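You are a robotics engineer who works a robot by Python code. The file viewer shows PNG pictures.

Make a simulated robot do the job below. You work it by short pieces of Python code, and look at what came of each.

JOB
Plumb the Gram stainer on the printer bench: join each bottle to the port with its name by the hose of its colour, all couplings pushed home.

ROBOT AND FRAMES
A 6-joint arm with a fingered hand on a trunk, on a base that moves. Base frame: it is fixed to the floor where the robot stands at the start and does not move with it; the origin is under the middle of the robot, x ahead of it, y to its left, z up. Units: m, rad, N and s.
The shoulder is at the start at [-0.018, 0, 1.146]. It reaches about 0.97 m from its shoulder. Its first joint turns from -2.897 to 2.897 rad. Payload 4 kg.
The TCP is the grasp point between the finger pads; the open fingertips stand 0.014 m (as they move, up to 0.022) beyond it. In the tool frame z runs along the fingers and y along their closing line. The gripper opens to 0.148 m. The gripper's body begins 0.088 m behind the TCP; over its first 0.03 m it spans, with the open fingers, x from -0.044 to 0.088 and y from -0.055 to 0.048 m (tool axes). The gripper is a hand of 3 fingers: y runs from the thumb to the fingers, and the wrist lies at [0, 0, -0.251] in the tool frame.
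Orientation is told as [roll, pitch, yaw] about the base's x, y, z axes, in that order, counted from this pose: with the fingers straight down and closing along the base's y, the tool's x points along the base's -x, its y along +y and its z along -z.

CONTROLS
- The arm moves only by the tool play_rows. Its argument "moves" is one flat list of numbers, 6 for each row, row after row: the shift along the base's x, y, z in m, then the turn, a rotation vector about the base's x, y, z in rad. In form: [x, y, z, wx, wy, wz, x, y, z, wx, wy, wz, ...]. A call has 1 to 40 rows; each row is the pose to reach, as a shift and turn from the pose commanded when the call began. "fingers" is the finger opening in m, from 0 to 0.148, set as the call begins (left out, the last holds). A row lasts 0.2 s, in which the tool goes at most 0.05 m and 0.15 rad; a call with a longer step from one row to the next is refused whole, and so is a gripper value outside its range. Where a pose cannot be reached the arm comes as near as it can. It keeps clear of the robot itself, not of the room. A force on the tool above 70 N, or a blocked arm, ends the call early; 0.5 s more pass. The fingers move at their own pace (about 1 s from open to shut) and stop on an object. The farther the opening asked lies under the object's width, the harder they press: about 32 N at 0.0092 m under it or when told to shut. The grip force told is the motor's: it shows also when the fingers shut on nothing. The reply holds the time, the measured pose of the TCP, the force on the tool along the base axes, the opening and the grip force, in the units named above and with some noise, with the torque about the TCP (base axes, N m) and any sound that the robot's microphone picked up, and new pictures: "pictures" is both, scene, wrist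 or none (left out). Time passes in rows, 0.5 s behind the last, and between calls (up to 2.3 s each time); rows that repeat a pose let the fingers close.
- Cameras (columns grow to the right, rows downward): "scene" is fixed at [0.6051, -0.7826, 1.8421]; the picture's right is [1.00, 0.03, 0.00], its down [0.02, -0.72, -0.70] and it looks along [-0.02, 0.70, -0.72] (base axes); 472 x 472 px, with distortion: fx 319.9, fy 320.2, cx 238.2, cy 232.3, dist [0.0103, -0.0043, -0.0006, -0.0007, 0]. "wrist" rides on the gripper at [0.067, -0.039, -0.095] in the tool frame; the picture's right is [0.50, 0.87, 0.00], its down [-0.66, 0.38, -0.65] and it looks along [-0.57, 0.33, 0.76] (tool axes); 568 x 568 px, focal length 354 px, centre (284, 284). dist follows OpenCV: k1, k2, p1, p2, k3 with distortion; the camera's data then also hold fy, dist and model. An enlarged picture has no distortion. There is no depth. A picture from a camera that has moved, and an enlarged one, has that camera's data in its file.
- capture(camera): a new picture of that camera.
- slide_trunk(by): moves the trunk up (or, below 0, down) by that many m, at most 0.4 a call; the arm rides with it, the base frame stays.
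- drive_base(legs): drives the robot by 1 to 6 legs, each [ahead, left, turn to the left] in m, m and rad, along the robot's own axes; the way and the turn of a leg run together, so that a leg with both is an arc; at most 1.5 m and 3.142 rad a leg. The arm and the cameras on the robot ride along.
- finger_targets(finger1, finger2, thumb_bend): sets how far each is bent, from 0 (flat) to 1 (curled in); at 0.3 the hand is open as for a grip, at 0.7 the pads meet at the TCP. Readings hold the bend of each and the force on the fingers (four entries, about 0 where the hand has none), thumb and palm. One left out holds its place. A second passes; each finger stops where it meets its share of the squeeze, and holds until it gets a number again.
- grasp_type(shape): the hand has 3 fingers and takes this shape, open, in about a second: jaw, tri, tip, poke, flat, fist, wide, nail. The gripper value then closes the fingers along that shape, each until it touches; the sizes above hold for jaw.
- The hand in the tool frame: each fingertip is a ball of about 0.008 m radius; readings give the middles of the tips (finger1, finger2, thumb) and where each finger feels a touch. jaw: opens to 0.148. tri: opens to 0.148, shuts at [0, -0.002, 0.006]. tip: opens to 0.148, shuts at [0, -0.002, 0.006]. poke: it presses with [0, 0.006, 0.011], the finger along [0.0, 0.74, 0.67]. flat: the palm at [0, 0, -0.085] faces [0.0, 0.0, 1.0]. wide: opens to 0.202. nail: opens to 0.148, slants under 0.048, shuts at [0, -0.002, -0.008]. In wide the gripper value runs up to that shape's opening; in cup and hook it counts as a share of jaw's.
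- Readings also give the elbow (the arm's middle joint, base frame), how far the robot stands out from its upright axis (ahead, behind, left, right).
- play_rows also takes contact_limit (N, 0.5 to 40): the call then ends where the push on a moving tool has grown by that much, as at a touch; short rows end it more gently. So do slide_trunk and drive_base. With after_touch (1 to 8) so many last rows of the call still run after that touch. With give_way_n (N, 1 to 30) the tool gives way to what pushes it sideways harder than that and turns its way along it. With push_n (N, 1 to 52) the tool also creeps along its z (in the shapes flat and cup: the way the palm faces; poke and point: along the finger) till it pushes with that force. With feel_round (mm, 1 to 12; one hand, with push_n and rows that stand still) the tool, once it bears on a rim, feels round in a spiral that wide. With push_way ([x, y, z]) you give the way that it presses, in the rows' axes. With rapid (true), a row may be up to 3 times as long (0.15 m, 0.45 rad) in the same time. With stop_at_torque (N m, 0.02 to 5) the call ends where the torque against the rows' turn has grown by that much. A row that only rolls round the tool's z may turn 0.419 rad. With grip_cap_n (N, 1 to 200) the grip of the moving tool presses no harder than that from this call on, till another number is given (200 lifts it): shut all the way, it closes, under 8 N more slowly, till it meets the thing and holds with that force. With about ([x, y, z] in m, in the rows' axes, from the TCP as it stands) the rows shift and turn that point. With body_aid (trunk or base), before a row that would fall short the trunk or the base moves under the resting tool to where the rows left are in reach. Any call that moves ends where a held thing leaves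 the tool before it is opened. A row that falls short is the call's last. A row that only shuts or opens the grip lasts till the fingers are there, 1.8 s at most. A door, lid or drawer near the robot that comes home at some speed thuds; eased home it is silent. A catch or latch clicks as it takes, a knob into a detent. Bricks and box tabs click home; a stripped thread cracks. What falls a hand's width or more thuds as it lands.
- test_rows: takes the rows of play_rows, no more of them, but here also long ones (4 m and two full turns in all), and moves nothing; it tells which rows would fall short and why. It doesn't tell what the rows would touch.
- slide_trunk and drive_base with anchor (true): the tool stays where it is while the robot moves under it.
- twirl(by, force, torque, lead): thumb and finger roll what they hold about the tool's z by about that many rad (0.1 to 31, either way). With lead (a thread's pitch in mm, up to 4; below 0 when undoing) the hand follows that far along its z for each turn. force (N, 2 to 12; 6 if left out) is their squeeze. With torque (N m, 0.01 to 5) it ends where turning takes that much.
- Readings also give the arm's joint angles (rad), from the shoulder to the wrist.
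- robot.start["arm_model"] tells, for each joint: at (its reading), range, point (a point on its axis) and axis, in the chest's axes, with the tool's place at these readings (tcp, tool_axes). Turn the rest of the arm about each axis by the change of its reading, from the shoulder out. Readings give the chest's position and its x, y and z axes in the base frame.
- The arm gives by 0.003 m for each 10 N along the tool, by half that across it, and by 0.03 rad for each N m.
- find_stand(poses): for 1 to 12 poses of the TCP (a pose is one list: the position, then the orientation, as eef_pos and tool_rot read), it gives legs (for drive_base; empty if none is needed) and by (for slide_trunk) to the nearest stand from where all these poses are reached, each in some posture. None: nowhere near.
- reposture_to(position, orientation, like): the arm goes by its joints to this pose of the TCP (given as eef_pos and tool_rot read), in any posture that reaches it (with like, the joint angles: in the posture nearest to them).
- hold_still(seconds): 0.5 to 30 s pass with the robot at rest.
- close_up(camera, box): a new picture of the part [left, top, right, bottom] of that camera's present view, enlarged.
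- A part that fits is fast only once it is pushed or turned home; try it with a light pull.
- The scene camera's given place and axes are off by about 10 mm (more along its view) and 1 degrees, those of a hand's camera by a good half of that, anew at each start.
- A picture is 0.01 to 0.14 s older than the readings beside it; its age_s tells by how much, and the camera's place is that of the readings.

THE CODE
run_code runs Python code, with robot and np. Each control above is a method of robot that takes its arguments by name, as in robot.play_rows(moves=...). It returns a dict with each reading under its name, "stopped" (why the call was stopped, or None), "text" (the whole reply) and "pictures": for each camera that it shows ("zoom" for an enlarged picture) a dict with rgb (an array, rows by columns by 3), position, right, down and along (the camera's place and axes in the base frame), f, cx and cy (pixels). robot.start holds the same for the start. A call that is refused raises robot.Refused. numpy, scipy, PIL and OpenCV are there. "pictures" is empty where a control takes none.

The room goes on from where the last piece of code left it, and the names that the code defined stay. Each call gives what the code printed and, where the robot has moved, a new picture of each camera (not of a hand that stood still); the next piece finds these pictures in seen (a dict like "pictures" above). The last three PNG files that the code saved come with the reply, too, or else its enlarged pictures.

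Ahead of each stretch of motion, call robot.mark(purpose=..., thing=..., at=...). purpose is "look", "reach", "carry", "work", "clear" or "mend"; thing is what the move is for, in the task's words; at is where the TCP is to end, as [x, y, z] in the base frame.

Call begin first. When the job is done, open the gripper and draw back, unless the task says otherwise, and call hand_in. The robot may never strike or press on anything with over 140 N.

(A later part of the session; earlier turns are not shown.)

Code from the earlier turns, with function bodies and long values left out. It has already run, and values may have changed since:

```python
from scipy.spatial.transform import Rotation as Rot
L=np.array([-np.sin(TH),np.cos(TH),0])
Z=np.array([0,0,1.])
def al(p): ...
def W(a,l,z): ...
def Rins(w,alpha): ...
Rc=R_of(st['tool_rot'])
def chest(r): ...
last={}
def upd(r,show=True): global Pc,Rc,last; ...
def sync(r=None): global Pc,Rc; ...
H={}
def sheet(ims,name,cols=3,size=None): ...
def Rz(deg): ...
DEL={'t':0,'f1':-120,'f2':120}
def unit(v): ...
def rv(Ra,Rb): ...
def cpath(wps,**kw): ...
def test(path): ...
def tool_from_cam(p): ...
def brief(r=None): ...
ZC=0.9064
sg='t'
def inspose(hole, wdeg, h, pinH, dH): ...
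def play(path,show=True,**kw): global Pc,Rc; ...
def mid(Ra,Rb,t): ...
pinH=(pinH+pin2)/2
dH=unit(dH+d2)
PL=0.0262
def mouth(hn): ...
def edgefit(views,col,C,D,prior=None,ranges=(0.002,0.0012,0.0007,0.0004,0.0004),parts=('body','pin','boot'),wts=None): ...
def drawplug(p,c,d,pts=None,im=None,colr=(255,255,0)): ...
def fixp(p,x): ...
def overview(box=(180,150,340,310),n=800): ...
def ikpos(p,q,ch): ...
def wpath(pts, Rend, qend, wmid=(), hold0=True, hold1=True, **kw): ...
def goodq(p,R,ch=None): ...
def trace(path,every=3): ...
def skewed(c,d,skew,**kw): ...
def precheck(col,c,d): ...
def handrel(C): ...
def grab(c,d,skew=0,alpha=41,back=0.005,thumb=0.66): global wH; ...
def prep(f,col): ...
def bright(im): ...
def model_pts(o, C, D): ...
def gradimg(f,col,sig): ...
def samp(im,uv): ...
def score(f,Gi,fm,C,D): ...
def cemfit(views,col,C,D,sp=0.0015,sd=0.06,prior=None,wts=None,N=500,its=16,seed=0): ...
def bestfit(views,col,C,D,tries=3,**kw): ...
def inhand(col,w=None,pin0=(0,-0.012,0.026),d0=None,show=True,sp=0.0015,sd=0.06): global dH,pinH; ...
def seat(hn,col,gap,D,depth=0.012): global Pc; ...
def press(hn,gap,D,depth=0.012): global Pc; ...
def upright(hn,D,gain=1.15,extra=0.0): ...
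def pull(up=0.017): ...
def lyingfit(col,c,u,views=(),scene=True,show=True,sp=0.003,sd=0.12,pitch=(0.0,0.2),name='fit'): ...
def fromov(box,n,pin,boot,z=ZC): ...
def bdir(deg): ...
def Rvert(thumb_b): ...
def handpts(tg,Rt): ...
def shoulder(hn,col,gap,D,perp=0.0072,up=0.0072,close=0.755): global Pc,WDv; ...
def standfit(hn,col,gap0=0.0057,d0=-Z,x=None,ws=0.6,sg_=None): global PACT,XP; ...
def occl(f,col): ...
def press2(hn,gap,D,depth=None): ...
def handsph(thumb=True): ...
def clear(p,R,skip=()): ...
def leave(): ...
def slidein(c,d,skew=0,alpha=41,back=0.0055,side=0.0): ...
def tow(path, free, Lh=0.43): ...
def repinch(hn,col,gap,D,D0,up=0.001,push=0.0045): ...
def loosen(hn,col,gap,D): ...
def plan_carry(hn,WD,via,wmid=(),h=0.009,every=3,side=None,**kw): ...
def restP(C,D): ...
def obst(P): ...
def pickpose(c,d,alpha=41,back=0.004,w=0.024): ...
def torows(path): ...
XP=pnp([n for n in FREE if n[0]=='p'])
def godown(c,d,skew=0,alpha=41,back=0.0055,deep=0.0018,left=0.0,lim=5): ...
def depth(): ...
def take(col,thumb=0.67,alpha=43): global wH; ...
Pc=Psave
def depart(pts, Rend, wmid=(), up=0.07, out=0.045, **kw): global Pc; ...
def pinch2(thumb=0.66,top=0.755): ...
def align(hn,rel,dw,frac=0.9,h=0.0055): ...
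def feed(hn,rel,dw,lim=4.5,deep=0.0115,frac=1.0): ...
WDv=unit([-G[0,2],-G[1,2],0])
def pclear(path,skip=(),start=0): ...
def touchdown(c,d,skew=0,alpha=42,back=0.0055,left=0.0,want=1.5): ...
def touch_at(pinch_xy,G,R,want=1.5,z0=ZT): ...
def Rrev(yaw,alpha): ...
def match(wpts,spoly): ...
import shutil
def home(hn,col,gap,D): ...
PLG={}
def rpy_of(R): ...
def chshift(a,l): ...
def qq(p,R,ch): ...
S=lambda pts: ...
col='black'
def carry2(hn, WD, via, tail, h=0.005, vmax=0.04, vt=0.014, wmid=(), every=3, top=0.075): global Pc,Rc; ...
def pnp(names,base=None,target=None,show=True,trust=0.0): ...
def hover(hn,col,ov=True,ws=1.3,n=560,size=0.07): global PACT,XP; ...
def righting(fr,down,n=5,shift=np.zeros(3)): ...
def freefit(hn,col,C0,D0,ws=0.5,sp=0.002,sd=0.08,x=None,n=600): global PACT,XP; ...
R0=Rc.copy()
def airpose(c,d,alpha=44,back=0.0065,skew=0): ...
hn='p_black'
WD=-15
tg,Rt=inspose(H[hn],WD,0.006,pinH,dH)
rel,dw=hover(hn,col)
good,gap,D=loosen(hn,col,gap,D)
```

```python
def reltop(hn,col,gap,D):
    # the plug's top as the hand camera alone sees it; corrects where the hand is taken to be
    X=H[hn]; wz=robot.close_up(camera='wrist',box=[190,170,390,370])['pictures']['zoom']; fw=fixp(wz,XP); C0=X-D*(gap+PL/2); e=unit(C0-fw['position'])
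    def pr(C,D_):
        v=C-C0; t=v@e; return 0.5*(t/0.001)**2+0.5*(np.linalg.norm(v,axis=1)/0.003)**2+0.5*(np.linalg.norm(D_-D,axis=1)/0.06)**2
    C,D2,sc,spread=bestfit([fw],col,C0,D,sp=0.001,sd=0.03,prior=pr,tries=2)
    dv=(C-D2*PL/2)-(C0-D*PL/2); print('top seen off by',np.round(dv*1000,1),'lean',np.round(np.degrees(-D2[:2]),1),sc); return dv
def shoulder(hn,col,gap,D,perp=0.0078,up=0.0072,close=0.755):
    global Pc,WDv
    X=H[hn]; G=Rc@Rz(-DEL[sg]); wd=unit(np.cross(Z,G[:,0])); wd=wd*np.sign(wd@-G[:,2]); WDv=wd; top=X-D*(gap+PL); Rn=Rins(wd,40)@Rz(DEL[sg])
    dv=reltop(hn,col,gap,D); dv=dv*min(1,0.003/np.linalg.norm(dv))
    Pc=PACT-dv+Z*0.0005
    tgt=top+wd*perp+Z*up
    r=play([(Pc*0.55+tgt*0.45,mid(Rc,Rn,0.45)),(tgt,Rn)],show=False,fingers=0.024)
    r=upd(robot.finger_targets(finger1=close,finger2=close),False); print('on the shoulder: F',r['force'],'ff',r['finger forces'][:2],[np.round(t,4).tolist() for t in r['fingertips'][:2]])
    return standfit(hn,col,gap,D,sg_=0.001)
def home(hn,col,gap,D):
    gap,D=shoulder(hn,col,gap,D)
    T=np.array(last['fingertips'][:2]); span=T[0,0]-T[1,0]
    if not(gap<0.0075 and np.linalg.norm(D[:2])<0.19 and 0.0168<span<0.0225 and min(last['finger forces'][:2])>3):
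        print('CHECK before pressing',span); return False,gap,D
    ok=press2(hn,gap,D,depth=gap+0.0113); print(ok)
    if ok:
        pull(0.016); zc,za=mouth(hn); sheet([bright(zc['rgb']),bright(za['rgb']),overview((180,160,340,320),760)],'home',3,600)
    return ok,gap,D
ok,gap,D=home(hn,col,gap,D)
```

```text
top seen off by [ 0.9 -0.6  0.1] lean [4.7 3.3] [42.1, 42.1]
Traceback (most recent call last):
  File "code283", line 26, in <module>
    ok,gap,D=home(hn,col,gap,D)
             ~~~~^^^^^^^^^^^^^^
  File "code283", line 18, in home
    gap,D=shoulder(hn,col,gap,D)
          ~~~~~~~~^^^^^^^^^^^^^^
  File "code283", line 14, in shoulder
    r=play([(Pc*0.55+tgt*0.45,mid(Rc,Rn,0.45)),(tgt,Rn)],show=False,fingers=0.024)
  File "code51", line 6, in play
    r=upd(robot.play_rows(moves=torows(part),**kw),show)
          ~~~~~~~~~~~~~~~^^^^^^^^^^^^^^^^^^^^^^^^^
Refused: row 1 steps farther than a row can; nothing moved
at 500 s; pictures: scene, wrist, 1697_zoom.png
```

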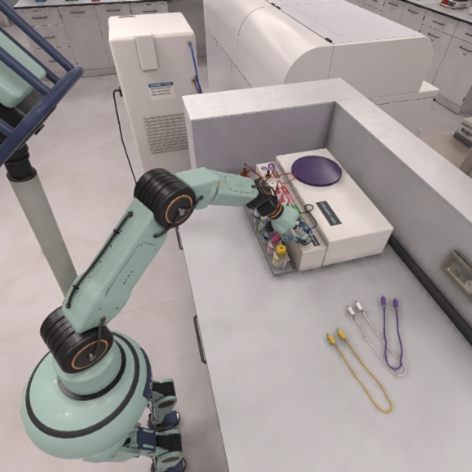

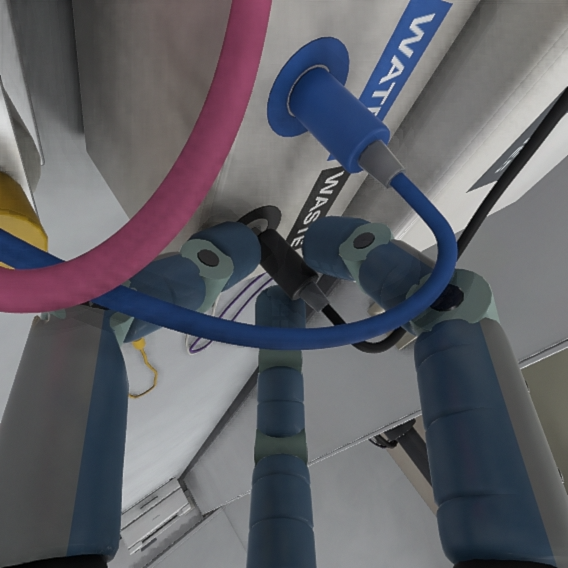

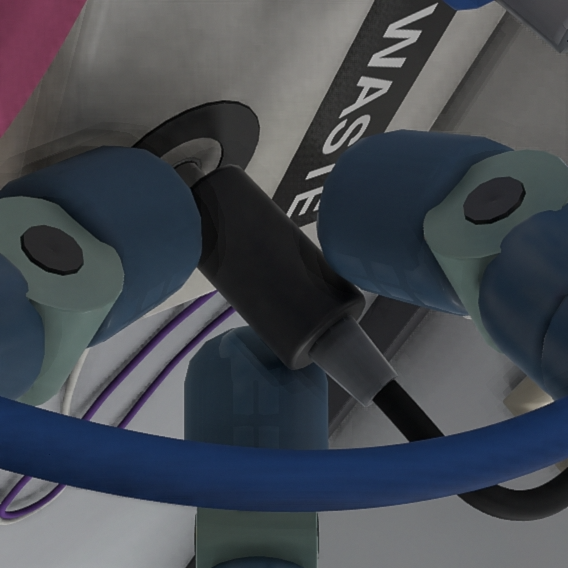

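```python
print(R0)
import dis,types,builtins
used={}
for n_,f_ in list(globals().items()):
    if isinstance(f_,types.FunctionType) and f_.__globals__ is globals():
        def walk(co):
            for ins in dis.get_instructions(co):
                if ins.opname=='LOAD_GLOBAL' and ins.argval in globals() and not isinstance(globals()[ins.argval],(types.FunctionType,types.ModuleType,type)): used.setdefault(ins.argval,set()).add(n_)
            for k_ in co.co_consts:
                if isinstance(k_,types.CodeType): walk(k_)
        walk(f_.__code__)
for k_,v_ in used.items(): print(k_,sorted(v_)[:6])
sheet([overview(n=200)],'fit',1)
```

```text
[[ 0.2761  0.9358  0.2193]
 [ 0.9595 -0.2554 -0.1186]
 [-0.055   0.2432 -0.9684]]
robot ['cu', 'foot', 'freefit', 'godown', 'grab', 'handrel']
R0 ['R_of']
A ['W', 'al', 'f', 'inspose', 'obst', 'obst0']
L ['Rrev', 'W', 'al', 'f', 'obst', 'obst0']
Z ['Rins', 'Rpick', 'W', 'align', 'carry2', 'depart']
Pc ['align', 'carry2', 'cpath', 'depart', 'feed', 'godown']
Rc ['align', 'carry2', 'cpath', 'depart', 'feed', 'jpath']
JA ['fk']
JP ['fk']
JQ0 ['fk']
T0p ['fk']
T0R ['fk']
st ['chest_at']
LOG ['upd']
last ['brief', 'chshift', 'depth', 'godown', 'grab', 'handrel']
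OBS ['addobs', 'bundle']
CAL ['bundle', 'fix', 'toolcam']
PTS ['bundle']
H ['bundle', 'carry2', 'foot', 'freefit', 'hover', 'hoverlook']
TOOLOBS ['bundle', 'toolobs']
ZPRI ['bundle']
JR ['inlim']
ANG ['cylpts']
PR ['fitplug', 'lying', 'model_pts', 'restP', 'restprior', 'sil']
PL ['airpose', 'depth', 'fitplug', 'freefit', 'hover', 'inhand']
FIL ['sil']
sg ['align', 'brief', 'feed', 'handpose', 'hover', 'inhand']
Rcam ['tool_from_cam', 'toolcam', 'toolobs']
TCAM ['tool_from_cam', 'toolcam', 'toolobs']
s0 ['foot', 'freefit', 'fromov', 'hover', 'hoverlook', 'locate']
DEL ['align', 'brief', 'feed', 'gripcam', 'hover', 'inspose']
PB ['depth', 'freefit', 'hover', 'inhand', 'lying', 'scenefeats']
pinH ['align', 'carry2', 'depth', 'feed', 'hover', 'inhand']
ZC ['locate']
ZL ['pickpose', 'restP']
ZT ['lying', 'pickpose', 'restP', 'restprior']
LPB ['handpose', 'lying', 'relpose', 'scenefeats']
s_ ['scenefeats']
z_ ['hoverlook', 'relpose']
zs ['hoverlook', 'relpose']
dH ['carry2', 'depth', 'hover', 'plan_carry', 'relpose', 'tow']
PARTS ['hulls']
MAN ['pnp']
FREE ['freefit', 'hover', 'obst0', 'press', 'press2', 'standfit']
XP ['press', 'reltop', 'standfit']
PACT ['freefit', 'hover', 'press', 'righting', 'shoulder', 'standfit']
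wH ['grab', 'take']
h_ ['model_pts']
OTHER ['occl']
TH ['bdir']
WDv ['depart', 'leave', 'press2']
HS ['clear']
nz ['match']
fw ['match']
fz ['match']
k ['S']
ax ['righting']
ang ['righting']
ball ['righting']
X ['righting']
dP ['righting']
at 500 s; pictures: fit.png
```

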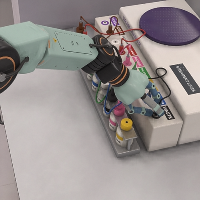

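```python
def R_of(rpy): return Rot.from_euler('xyz',rpy).as_matrix()@np.diag([-1.,1,-1])
sync(); print(np.round(Rc,3), np.round(np.degrees(rv(Rc,tool_from_cam(robot.capture(camera='wrist')['pictures']['wrist'])[1])),2))
ok,gap,D=home(hn,col,gap,D)
```

```text
[[-0.037  0.733  0.68 ]
 [ 0.999  0.042  0.009]
 [-0.022  0.679 -0.734]] [ 0.03  0.15 -0.05]
top seen off by [ 1.8 -0.8 -0.2] lean [5.4 3.6] [41.2, 41.2]
on the shoulder: F [-0.1, 0.0, 2.0] ff [7.1, 7.6] [[0.0094, 0.0029, 0.003], [-0.0086, 0.003, 0.0025]]
pnp [] prior [-0.  0.  0.] shift [-0.  0.  0.] res 0.0
gap 4.4 mm lean deg (x,y) [-0.2  2.8] axis off [-0.3 -1.3  0.1] scores [40.3, 40.1] actual-cmd [ 1.5 -0.9 -0.2]
OFF [0.0001 0.0003 0.0058]
pressed: F [0.9, -0.5, 14.0] ff [10.5, 10.9] heard snap None
True
pull: F [1.6, -1.1, -0.2] ff [3.7, 4.0] None
at 506 s; pictures: scene, wrist, fit.png, home.png
```

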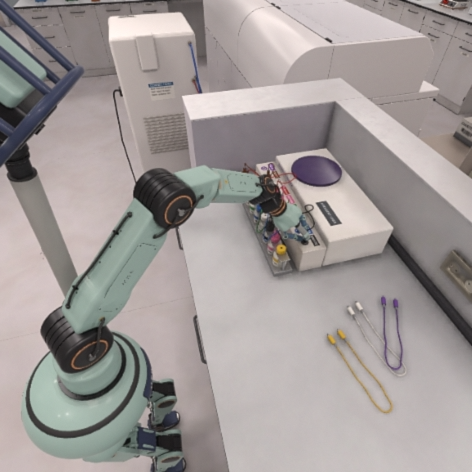

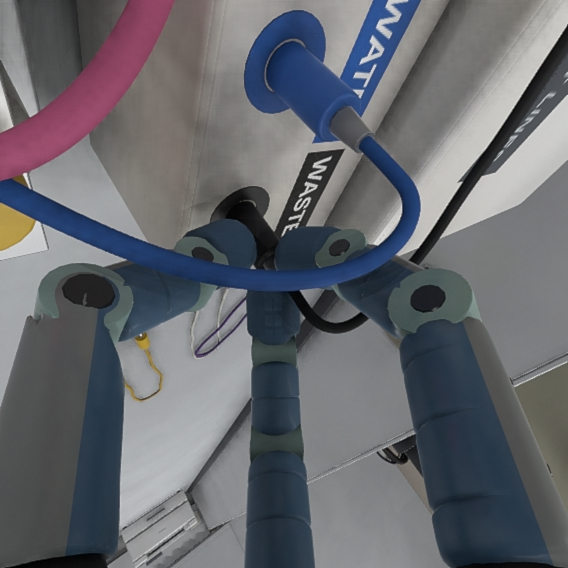

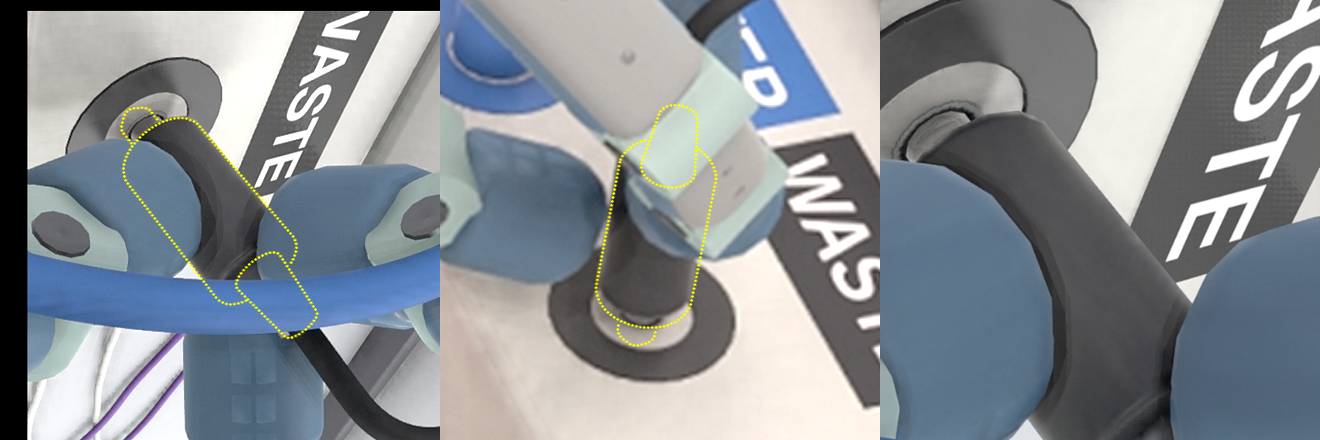

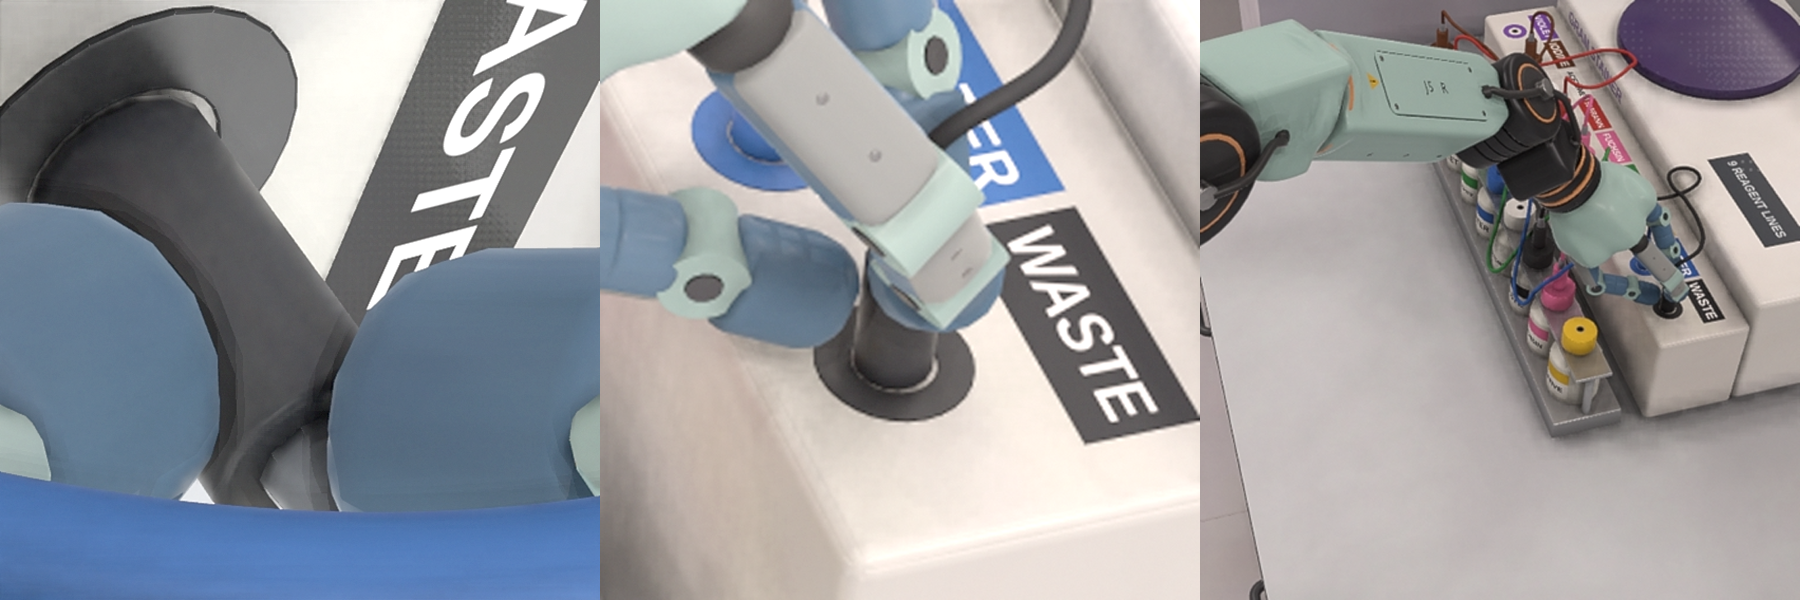

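```python
c,d=PLG['y1']; d=unit([d[0],d[1],0]); SK=-11
tg,Rt=skewed(c,d,SK,alpha=43,back=0.0055); print(qq(tg,Rt,chest(last)))
path=depart([W(0.69,-0.36,1.17),W(0.72,-0.54,1.06),tg+Z*0.06,tg+Z*0.018],Rt,vmax=0.045)
trace(path,2); t=test(path); m=pclear(path,start=2)
if 'every row' in t and m>15:
    robot.mark(purpose='reach',thing='yellow hose plug',at=tg.tolist())
    r=play(path,fingers=0.024); brief(); OTHER=[]
    C,D=precheck('yellow',c,d)
```

```text
[0.38, 1.21, 0.69, 0.8, 1.52, 1.01]
0 [ 0.747 -0.251  1.063] wr [ 0.59 -0.21  1.26] [-0.52  0.6   1.43 -0.91  0.68  1.4 ] 
2 [ 0.713 -0.241  1.124] wr [ 0.56 -0.2   1.32] [-0.57  0.48  1.48 -0.85  0.76  1.35] 
4 [ 0.706 -0.244  1.138] wr [ 0.57 -0.21  1.35] [-0.55  0.47  1.39 -0.64  0.86  1.31] 
6 [ 0.699 -0.262  1.152] wr [ 0.6  -0.24  1.38] [-0.48  0.47  1.29 -0.38  0.99  1.26] 
8 [ 0.694 -0.298  1.162] wr [ 0.63 -0.3   1.4 ] [-0.36  0.46  1.22 -0.13  1.1   1.21] 
10 [ 0.694 -0.35   1.159] wr [ 0.66 -0.38  1.4 ] [-0.2   0.48  1.18  0.09  1.2   1.16] 
12 [ 0.699 -0.413  1.136] wr [ 0.69 -0.48  1.38] [-0.02  0.55  1.14  0.29  1.3   1.12] 
14 [ 0.711 -0.486  1.092] wr [ 0.71 -0.59  1.32] [0.17 0.69 1.06 0.47 1.38 1.09] 
16 [ 0.726 -0.548  1.032] wr [ 0.72 -0.7   1.23] [0.32 0.9  0.92 0.66 1.47 1.05] 
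18 [ 0.737 -0.566  0.954] wr [ 0.73 -0.75  1.13] [0.38 1.14 0.74 0.79 1.53 1.02] 
19 [ 0.738 -0.567  0.938] wr [ 0.73 -0.75  1.11] [0.38 1.18 0.71 0.8  1.53 1.02] 
20 rows: every row is in reach
least room [((66, 'b_pink', [0.0, -0.04, -0.01]), 2), ((71, 'b_pink', [0.0, -0.04, -0.01]), 3), ((82, 'b_pink', [0.0, -0.04, -0.01]), 4)]
t 510.9 stop None pos [ 0.8723 -0.3253  0.9369] al [ 0.7371 -0.5687  0.9369] rpy [-0.816, 0.007, -2.861] F [0.0, 0.0, -0.4] w 0.0241 gf 0.0
 bend [0.63, 0.63, 0.63] ff [0.0, 0.1, 0.1, 0.0, 0.0, 0.0] tq [-0.01, 0.0, -0.01] 
 tips(grip) [[0.0179, 0.0101, 0.0065], [-0.0176, 0.0098, 0.0062], [-0.0003, -0.0201, 0.0058]]
yellow c [ 0.8697 -0.3206  0.9061] al [ 0.736  -0.5634  0.9061] yaw 118.1 pitch 0.3 scores [68.9, 68.8, 66.2] spread 0.5
at 511 s; pictures: scene, wrist, fit.png
```

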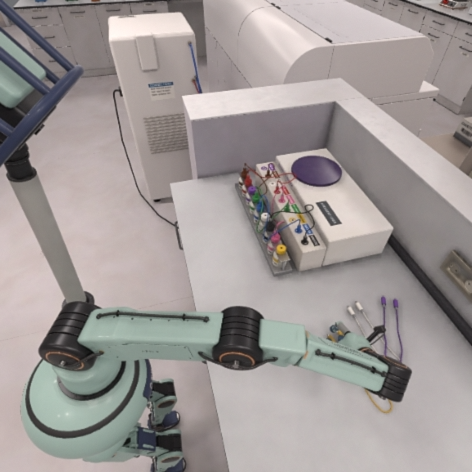

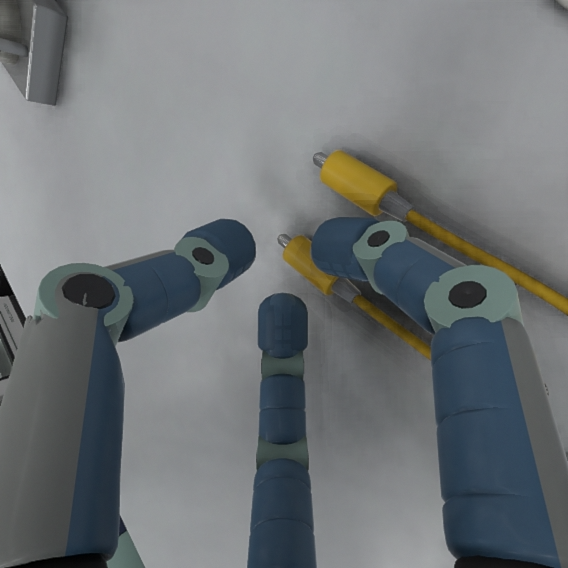

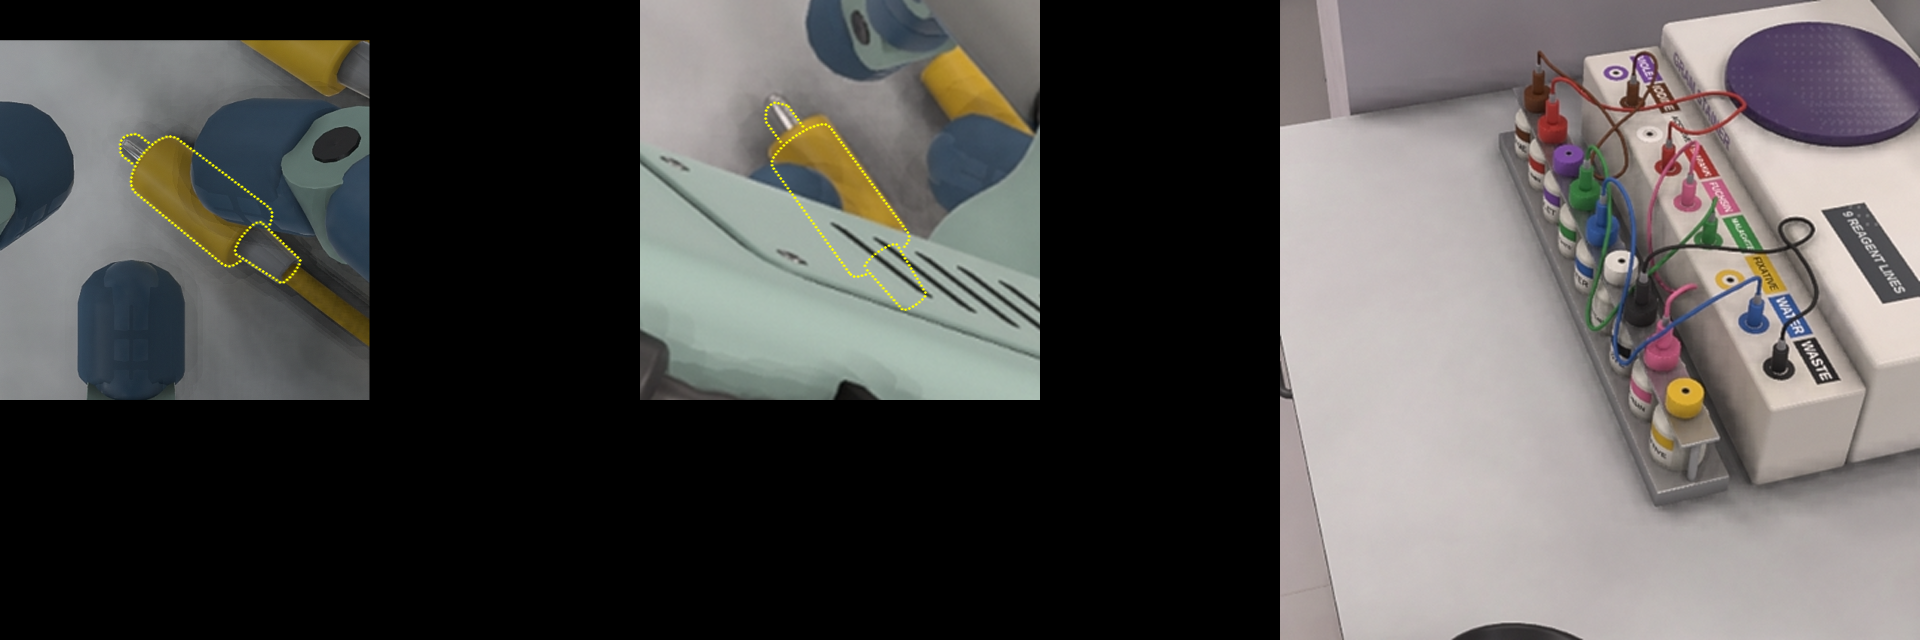

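```python
c=np.array([C[0],C[1],ZC]); d=unit([D[0],D[1],0])
ok=touchdown(c,d,-12,43,left=0.001); print(ok); brief()
if ok: ok=take('yellow',thumb=0.66,alpha=43)
```

```text
cmd-cam [-0.8  2.7  3.2] cmd-eef [-0.1  2.3  1.2]
down by [ -1.2   0.4 -19. ]
t 512.2 stop None pos [ 0.8735 -0.3232  0.9194] al [ 0.7389 -0.567   0.9194] rpy [-0.816, 0.007, -2.861] F [0.2, -1.6, 2.5] w 0.0242 gf 0.0
 ff [1.0, 1.7, 0.0, 0.0, 0.0, 0.1] left [0. 0. 0.]
True
 bend [0.64, 0.64, 0.63] ff [1.0, 1.7, 0.0, 0.0, 0.0, 0.1] tq [-0.03, 0.0, 0.01] 
 tips(grip) [[0.0184, 0.0098, 0.0062], [-0.0179, 0.0098, 0.0061], [-0.0003, -0.0201, 0.0058]]
 touch(grip) [[0.0142, 0.0127, 0.0156], [-0.0162, 0.0147, 0.0145], None]
step 1 [1.9, 3.3] [0.0144, -0.0132]
t 513.9 stop None pos [ 0.8727 -0.3236  0.9188] al [ 0.738  -0.5672  0.9188] rpy [-0.816, 0.007, -2.861] F [-0.1, 0.5, -0.4] w 0.0083 gf 7.0
 bend [0.68, 0.68, 0.66] ff [6.8, 6.6, 0.0, 0.0, 0.0, 0.0] tq [0.03, 0.01, -0.01] 
 tips(grip) [[0.013, 0.004, 0.0067], [-0.012, 0.0031, 0.0061], [-0.0001, -0.0164, 0.0065]]
 touch(grip) [[0.0071, 0.0058, 0.0063], [-0.0068, 0.0046, 0.0073], None]
  ['mean force: [0.06, -0.38, 0.14]']
in hand: pin [-0.002  -0.0133  0.0251] d [-0.0852 -0.7109  0.6981] alpha 45.5 scores [44.6, 44.6, 44.6] spread 0.0
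tips above the axis (mm) [1.  2.1] from the rear [6.4 8.8]
at 514 s; pictures: scene, wrist, fit.png
```

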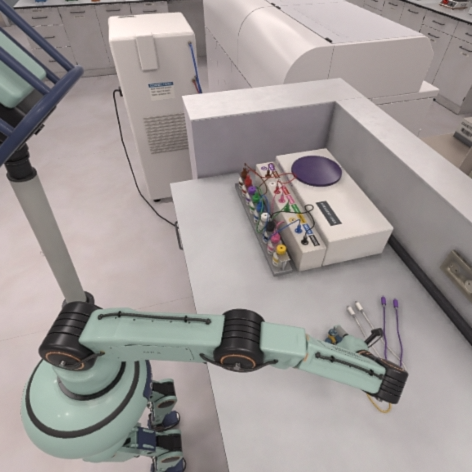

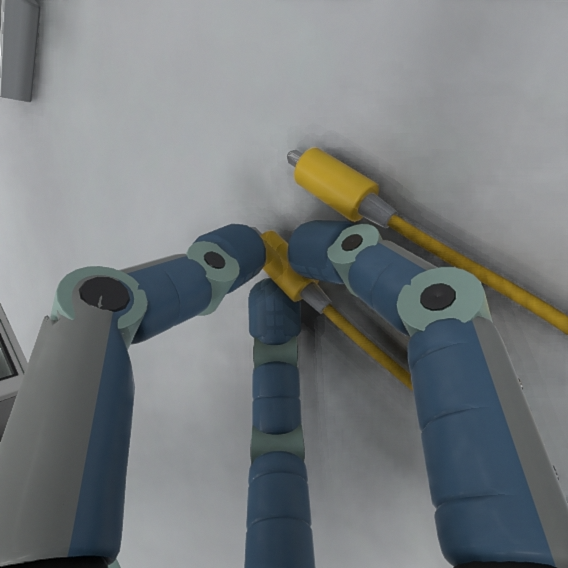

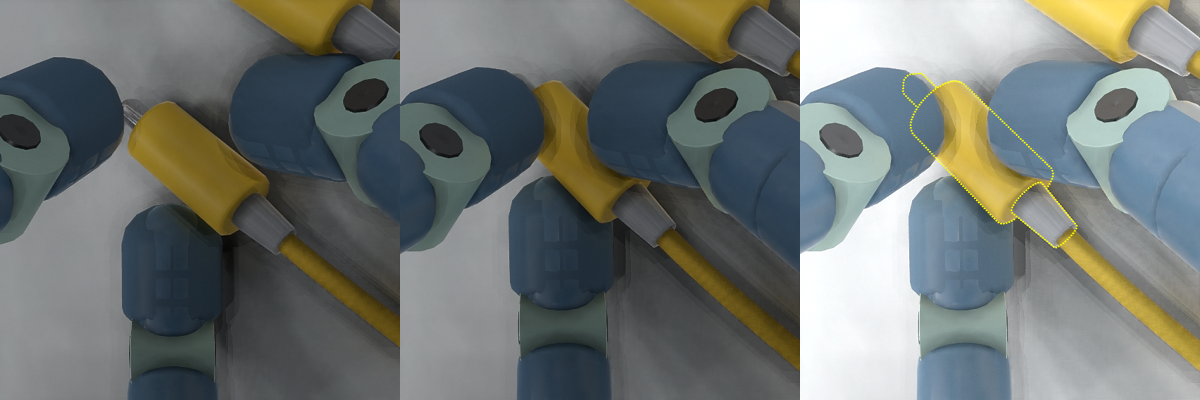

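```python
hn='b_yellow'; col='yellow'; WD=-28
tg,Rt,path=plan_carry(hn,WD,[W(0.68,-0.55,1.08),W(0.50,-0.42,1.20),W(0.47,-0.30,1.19),W(0.64,-0.25,1.13)],h=0.007,vmax=0.04)
t=test(path); m=pclear(path,start=1,skip=(hn+'_cap',))
c2,d2=PLG['y2']; tw=tow(path,c2-d2*0.025); print([np.round(al(f),3).tolist() for f in tw][::3], np.round(al(tw[-1]),3))
print(clear(tg-Z*0.012,Rt))
sheet([overview(n=200)],'fit',1)
```

```text
goal [-0.65  0.55  1.69 -1.23  0.78  2.07]
0 [ 0.737 -0.566  0.923] wr [ 0.73 -0.75  1.09] [0.38 1.21 0.69 0.79 1.53 1.01] 
3 [ 0.717 -0.56   1.013] wr [ 0.71 -0.73  1.2 ] [0.36 0.94 0.93 0.71 1.49 1.05] 
6 [ 0.647 -0.525  1.098] wr [ 0.66 -0.64  1.32] [0.27 0.58 1.27 0.49 1.41 1.16] 
9 [ 0.565 -0.466  1.156] wr [ 0.59 -0.53  1.4 ] [0.09 0.26 1.56 0.28 1.33 1.28] 
12 [ 0.501 -0.398  1.192] wr [ 0.49 -0.4   1.44] [-0.23  0.01  1.77 -0.02  1.23  1.43] 
15 [ 0.483 -0.336  1.192] wr [ 0.42 -0.3   1.43] [-0.56 -0.05  1.89 -0.36  1.1   1.61] 
18 [ 0.544 -0.278  1.164] wr [ 0.42 -0.22  1.37] [-0.72  0.12  1.87 -0.75  0.96  1.82] 
21 [ 0.646 -0.249  1.117] wr [ 0.48 -0.18  1.3 ] [-0.67  0.38  1.71 -1.07  0.85  1.99] 
24 [ 0.673 -0.244  1.039] wr [ 0.51 -0.17  1.21] [-0.65  0.55  1.69 -1.23  0.78  2.07] 
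25 rows: every row is in reach
least room [((24, 'b_pink', [0.03, 0.02, -0.0]), 24), ((32, 'b_pink', [0.02, 0.01, 0.0]), 23), ((43, 'b_pink', [0.0, -0.03, 0.0]), 22)]
[[0.778, -0.579, 0.907], [0.778, -0.579, 0.907], [0.778, -0.579, 0.907], [0.778, -0.579, 0.907], [0.742, -0.558, 0.907], [0.688, -0.517, 0.907], [0.681, -0.51, 0.907], [0.681, -0.51, 0.907], [0.681, -0.51, 0.907]] [ 0.681 -0.51   0.907]
[(-3, 'b_yellow_cap', [0.0, -0.02, 0.01]), (17, 'plate', [0.0, -0.03, -0.0]), (18, 'b_pink', [0.03, 0.02, -0.01])]
at 514 s; pictures: scene, wrist, fit.png
```

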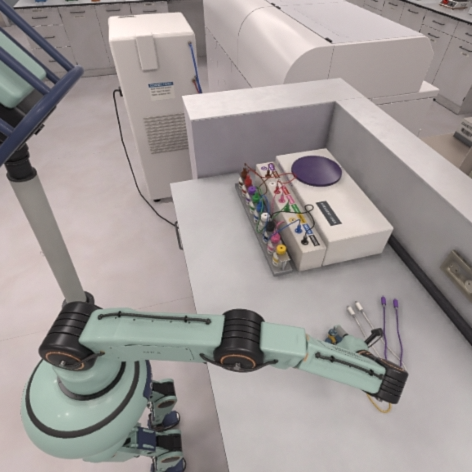

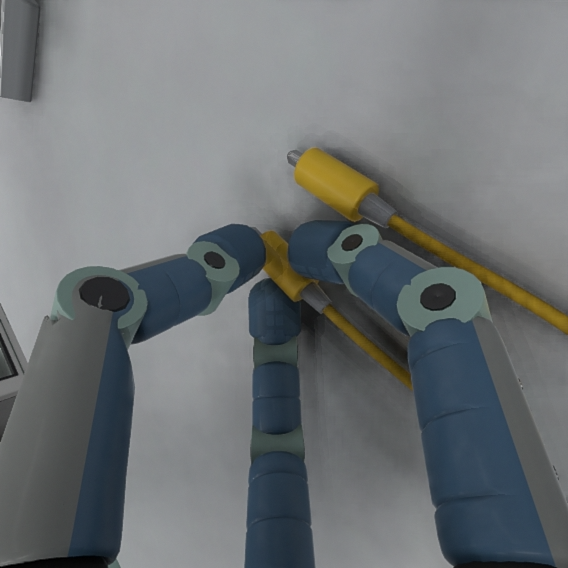

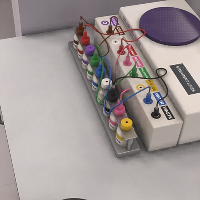

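```python
robot.mark(purpose='carry',thing='yellow plug to the fixative bottle',at=tg.tolist())
r=play(path); brief(); OTHER=['blue','pink']
rel,dw=hover(hn,col); depth()
```

```text
t 519.3 stop None pos [ 0.7155 -0.0353  1.0398] al [ 0.6731 -0.2453  1.0398] rpy [0.788, 0.083, -1.754] F [0.0, -0.6, 0.4] w 0.0084 gf 6.7
 bend [0.67, 0.68, 0.66] ff [6.6, 6.5, 0.0, 0.1, 0.0, 0.1] tq [0.01, 0.01, -0.01] 
 tips(grip) [[0.0119, 0.0036, 0.0065], [-0.012, 0.0031, 0.0061], [-0.0001, -0.0164, 0.0065]]
 touch(grip) [[0.0071, 0.004, 0.0056], [-0.0074, 0.004, 0.007], None]
in hand: pin [-0.001 -0.015  0.024] d [-0.0322 -0.7947  0.6061] alpha 52.7 scores [52.9, 52.9, 52.9] spread 0.0
pnp [('b_yellow', 12, [-0.4, -0.3])] prior [-0.2  0.7 -0.3] shift [0.1 0.5 0.3] res 0.4
wrist only: pin-hole mm [-1.3  1.9  9.4] lean [ 6.8 -4.2] actual-cmd [0.7 0.5 0.1]
both views: pin-hole mm [-1.3  2.   9.4] lean [ 6.7 -4.1] [100.1, 100.1]
tips above the axis (mm) [2.6 3.3] from the rear [7.1 8. ]
at 521 s; pictures: scene, wrist, fit.png
```

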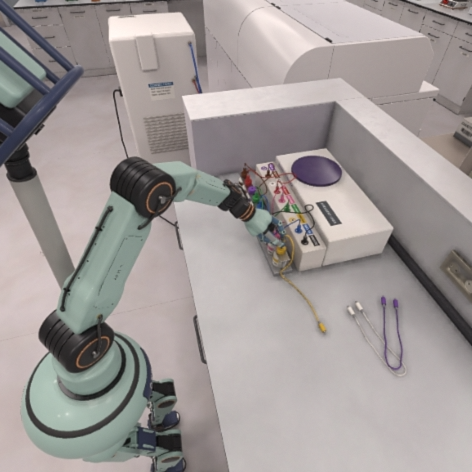

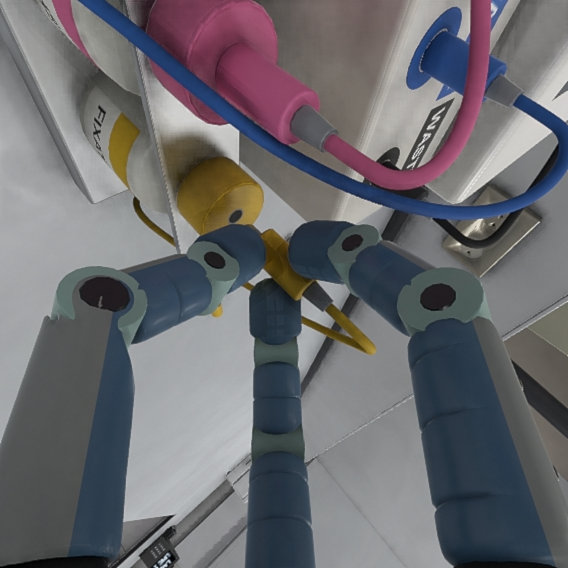

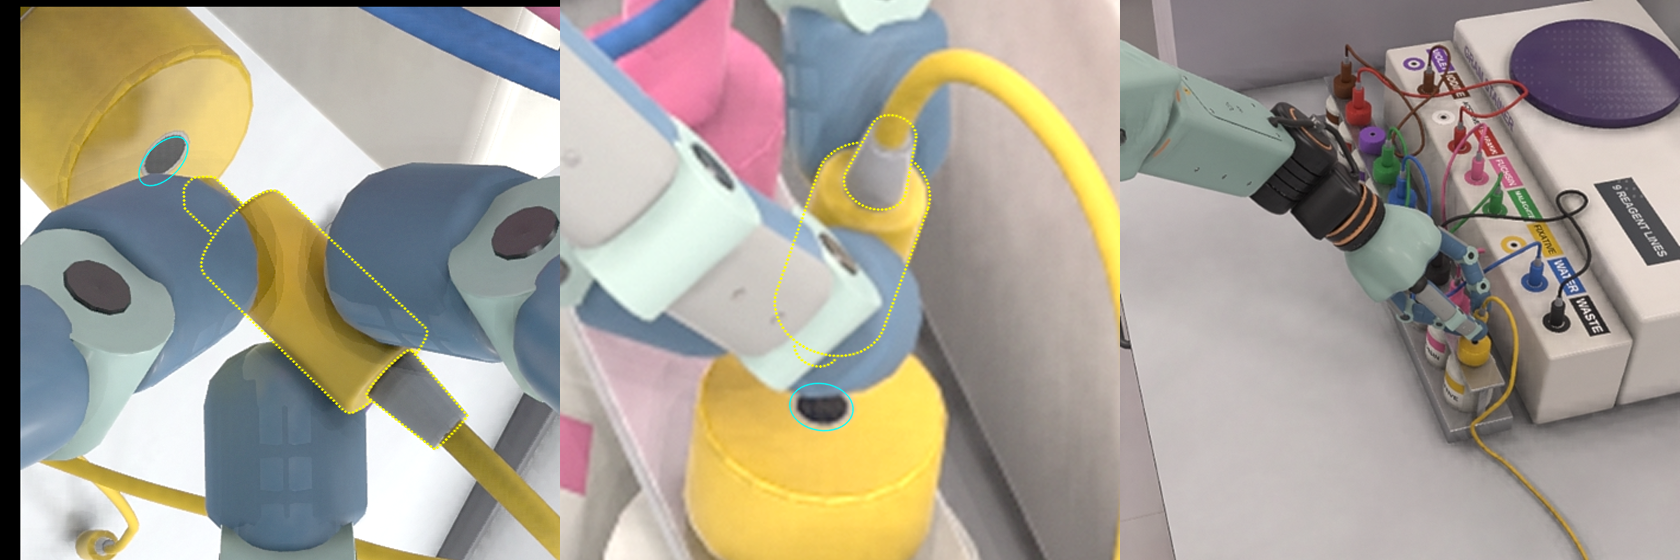

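```python
r=upd(robot.finger_targets(thumb_bend=0.678),False); brief()
rel,dw=hover(hn,col); depth()
```

```text
bend [0.67, 0.68, 0.68] ff [6.6, 6.6, 0.1, 0.0, 1.2, 0.1] tq [0.03, 0.02, 0.02] 
 tips(grip) [[0.0129, 0.0042, 0.0056], [-0.0113, 0.0033, 0.0062], [-0.0005, -0.013, 0.006]]
 touch(grip) [[0.0072, 0.0049, 0.0061], [-0.0057, 0.0044, 0.0072], [0.0003, -0.0078, 0.0119]]
  ['mean force: [0.26, -0.35, -0.19]']
in hand: pin [-0.0008 -0.0133  0.0253] d [-0.0295 -0.7564  0.6534] alpha 49.2 scores [54.2, 54.2, 54.2] spread 0.0
pnp [('b_yellow', 12, [-0.3, -0.3])] prior [-0.2  0.7 -0.3] shift [0.1 0.6 0.2] res 0.4
wrist only: pin-hole mm [ 0.7  0.6 10.3] lean [ 3.  -3.6] actual-cmd [ 0.4 -0.5  0.7]
both views: pin-hole mm [ 0.8  0.5 10.4] lean [ 2.5 -3.2] [101.8, 101.8]
tips above the axis (mm) [3.5 3.6] from the rear [6.4 8.2]
at 522 s; pictures: scene, wrist, fit.png
```

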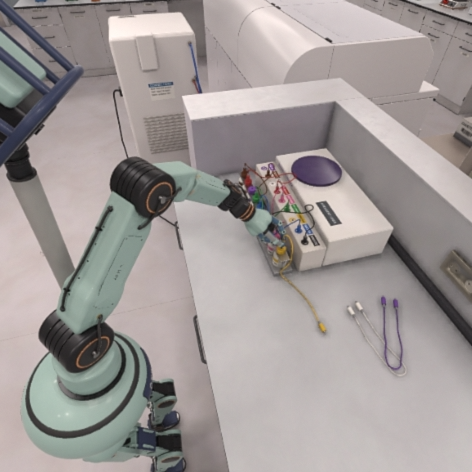

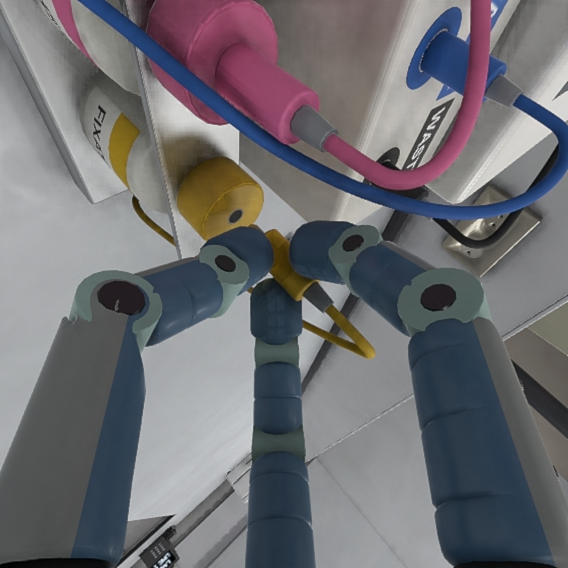

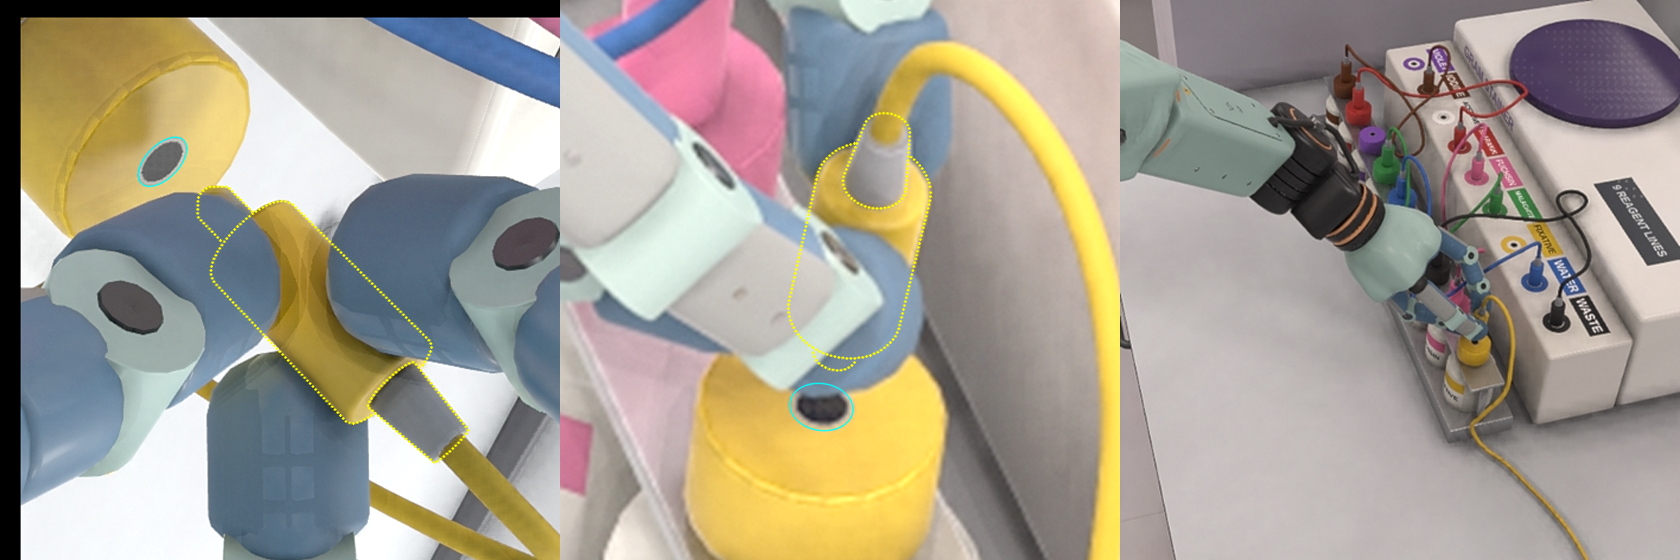

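```python
robot.mark(purpose='work',thing='yellow plug into the fixative bottle',at=(Pc-Z*0.012).tolist())
r=align(hn,rel,dw); rel,dw=hover(hn,col); shutil.copy('fit.png','hov.png')
if np.linalg.norm(rel[:2])<0.0018:
    base=feed(hn,rel*np.array([0.8,0.8,1]),dw,frac=0.7,lim=4.8); brief(); gap,D=standfit(hn,col)
```

```text
in hand: pin [-0.0009 -0.0131  0.0256] d [-0.0308 -0.7558  0.6541] alpha 49.1 scores [51.8, 51.8, 51.8] spread 0.0
pnp [] prior [-0.4  1.2  0.8] shift [-0.4  1.2  0.8] res 0.0
wrist only: pin-hole mm [ 0.1 -0.3  4.3] lean [ 0.7 -0.8] actual-cmd [ 0.3 -0.8 -0.5]
both views: pin-hole mm [ 0.3 -0.4  4.3] lean [ 0.5 -0.8] [84.7, 84.7]
fed: ball centre 2.0 mm below the mouth F [-0.1, 0.3, 1.6] ff [6.6, 6.9, 0.0, 0.0, 0.7, 0.1] stop stopped in row 8: the force on the tool changed by None
 bend [0.67, 0.67, 0.68] ff [6.6, 6.9, 0.0, 0.0, 0.7, 0.1] tq [0.02, -0.01, 0.0] 
 tips(grip) [[0.0133, 0.0046, 0.0057], [-0.0117, 0.0045, 0.0059], [-0.0003, -0.0117, 0.0056]]
 touch(grip) [[0.0073, 0.0059, 0.0074], [-0.006, 0.0059, 0.0072], [0.0002, -0.0068, 0.013]]
  ["stopped in row 8: the force on the tool changed by as much as was asked; the commanded pose now lies on the row's line, as far along as the tool got"]
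pnp [] prior [-0. -0.  0.] shift [-0. -0.  0.] res 0.0
gap 6.3 mm lean deg (x,y) [0.2 1.7] axis off [ 0.9  0.1 -0. ] scores [65.6, 65.5] actual-cmd [ 0.8  2.  -0. ]
at 525 s; pictures: scene, wrist, hov.png, fit.png
```

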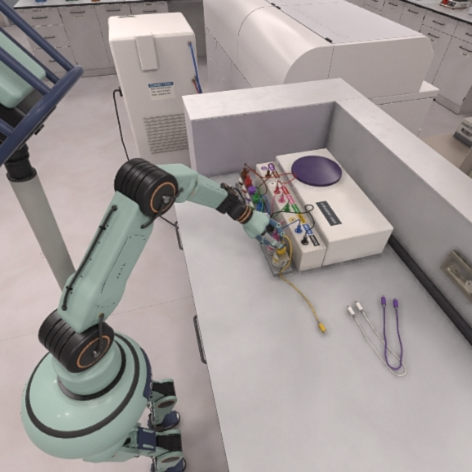

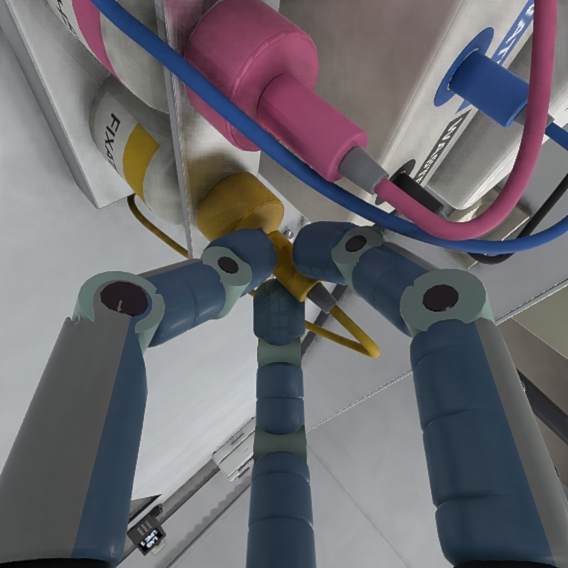

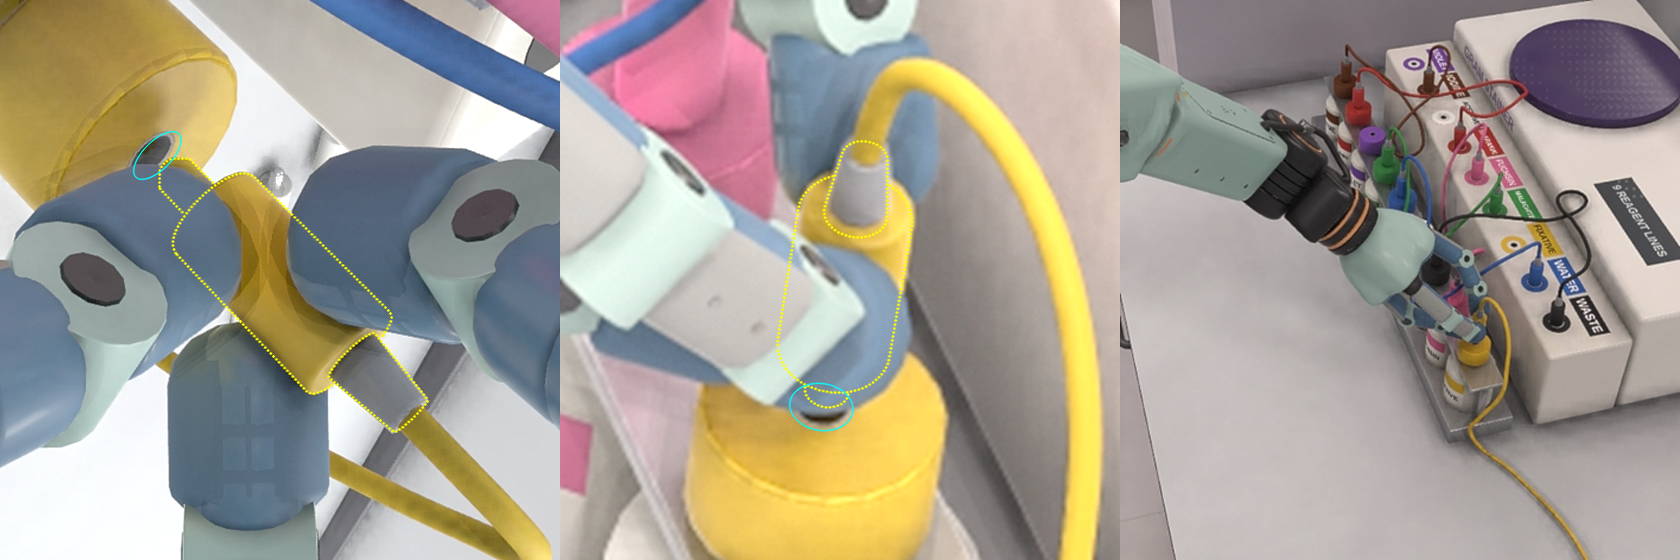

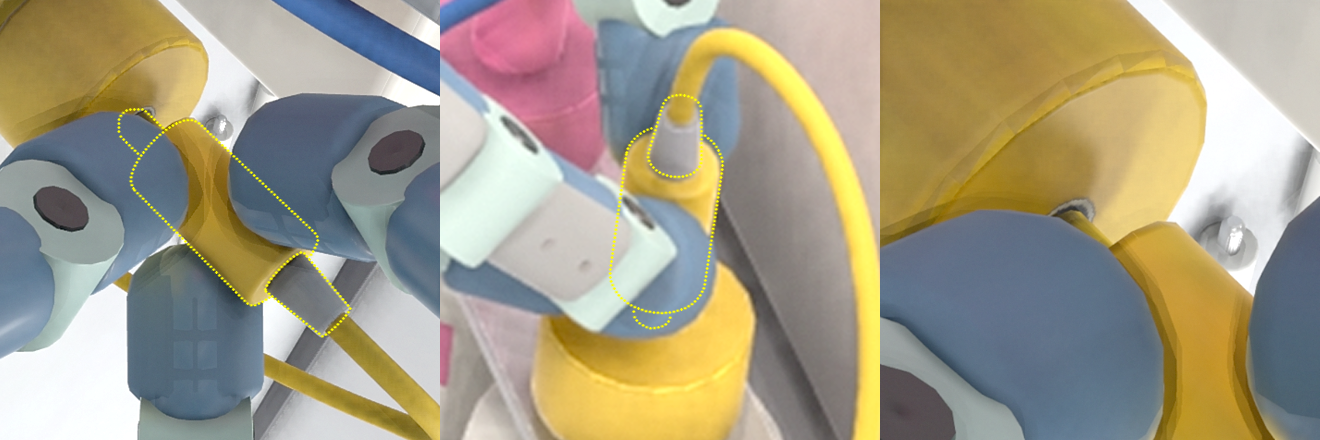

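```python
def loosen(hn,col,gap,D,thumb=None):
    kw=dict(finger1=0.645,finger2=0.645)
    if thumb: kw['thumb_bend']=thumb
    r=upd(robot.finger_targets(**kw),False); print('loose: F',r['force'],'ff',r['finger forces'])
    gap2,D2=standfit(hn,col,gap,D,x=None)
    good=abs(gap2-gap)<0.002 and gap2<0.0072 and np.linalg.norm(D2[:2])<0.21
    if not good: print('CHECK')
    return good,gap2,D2
good,gap,D=loosen(hn,col,0.0057,D,thumb=0.655); print(good)
```

```text
loose: F [0.1, -0.1, -0.5] ff [0.1, 0.1, 0.0, 0.1, 0.0, 0.0]
pnp [] prior [-0. -0.  0.] shift [-0. -0.  0.] res 0.0
gap 6.4 mm lean deg (x,y) [ 7.  -6.8] axis off [ 0.7  0.3 -0. ] scores [74.8, 74.8] actual-cmd [ 1.3  1.9 -0.5]
True
at 527 s; pictures: scene, wrist, fit.png
```

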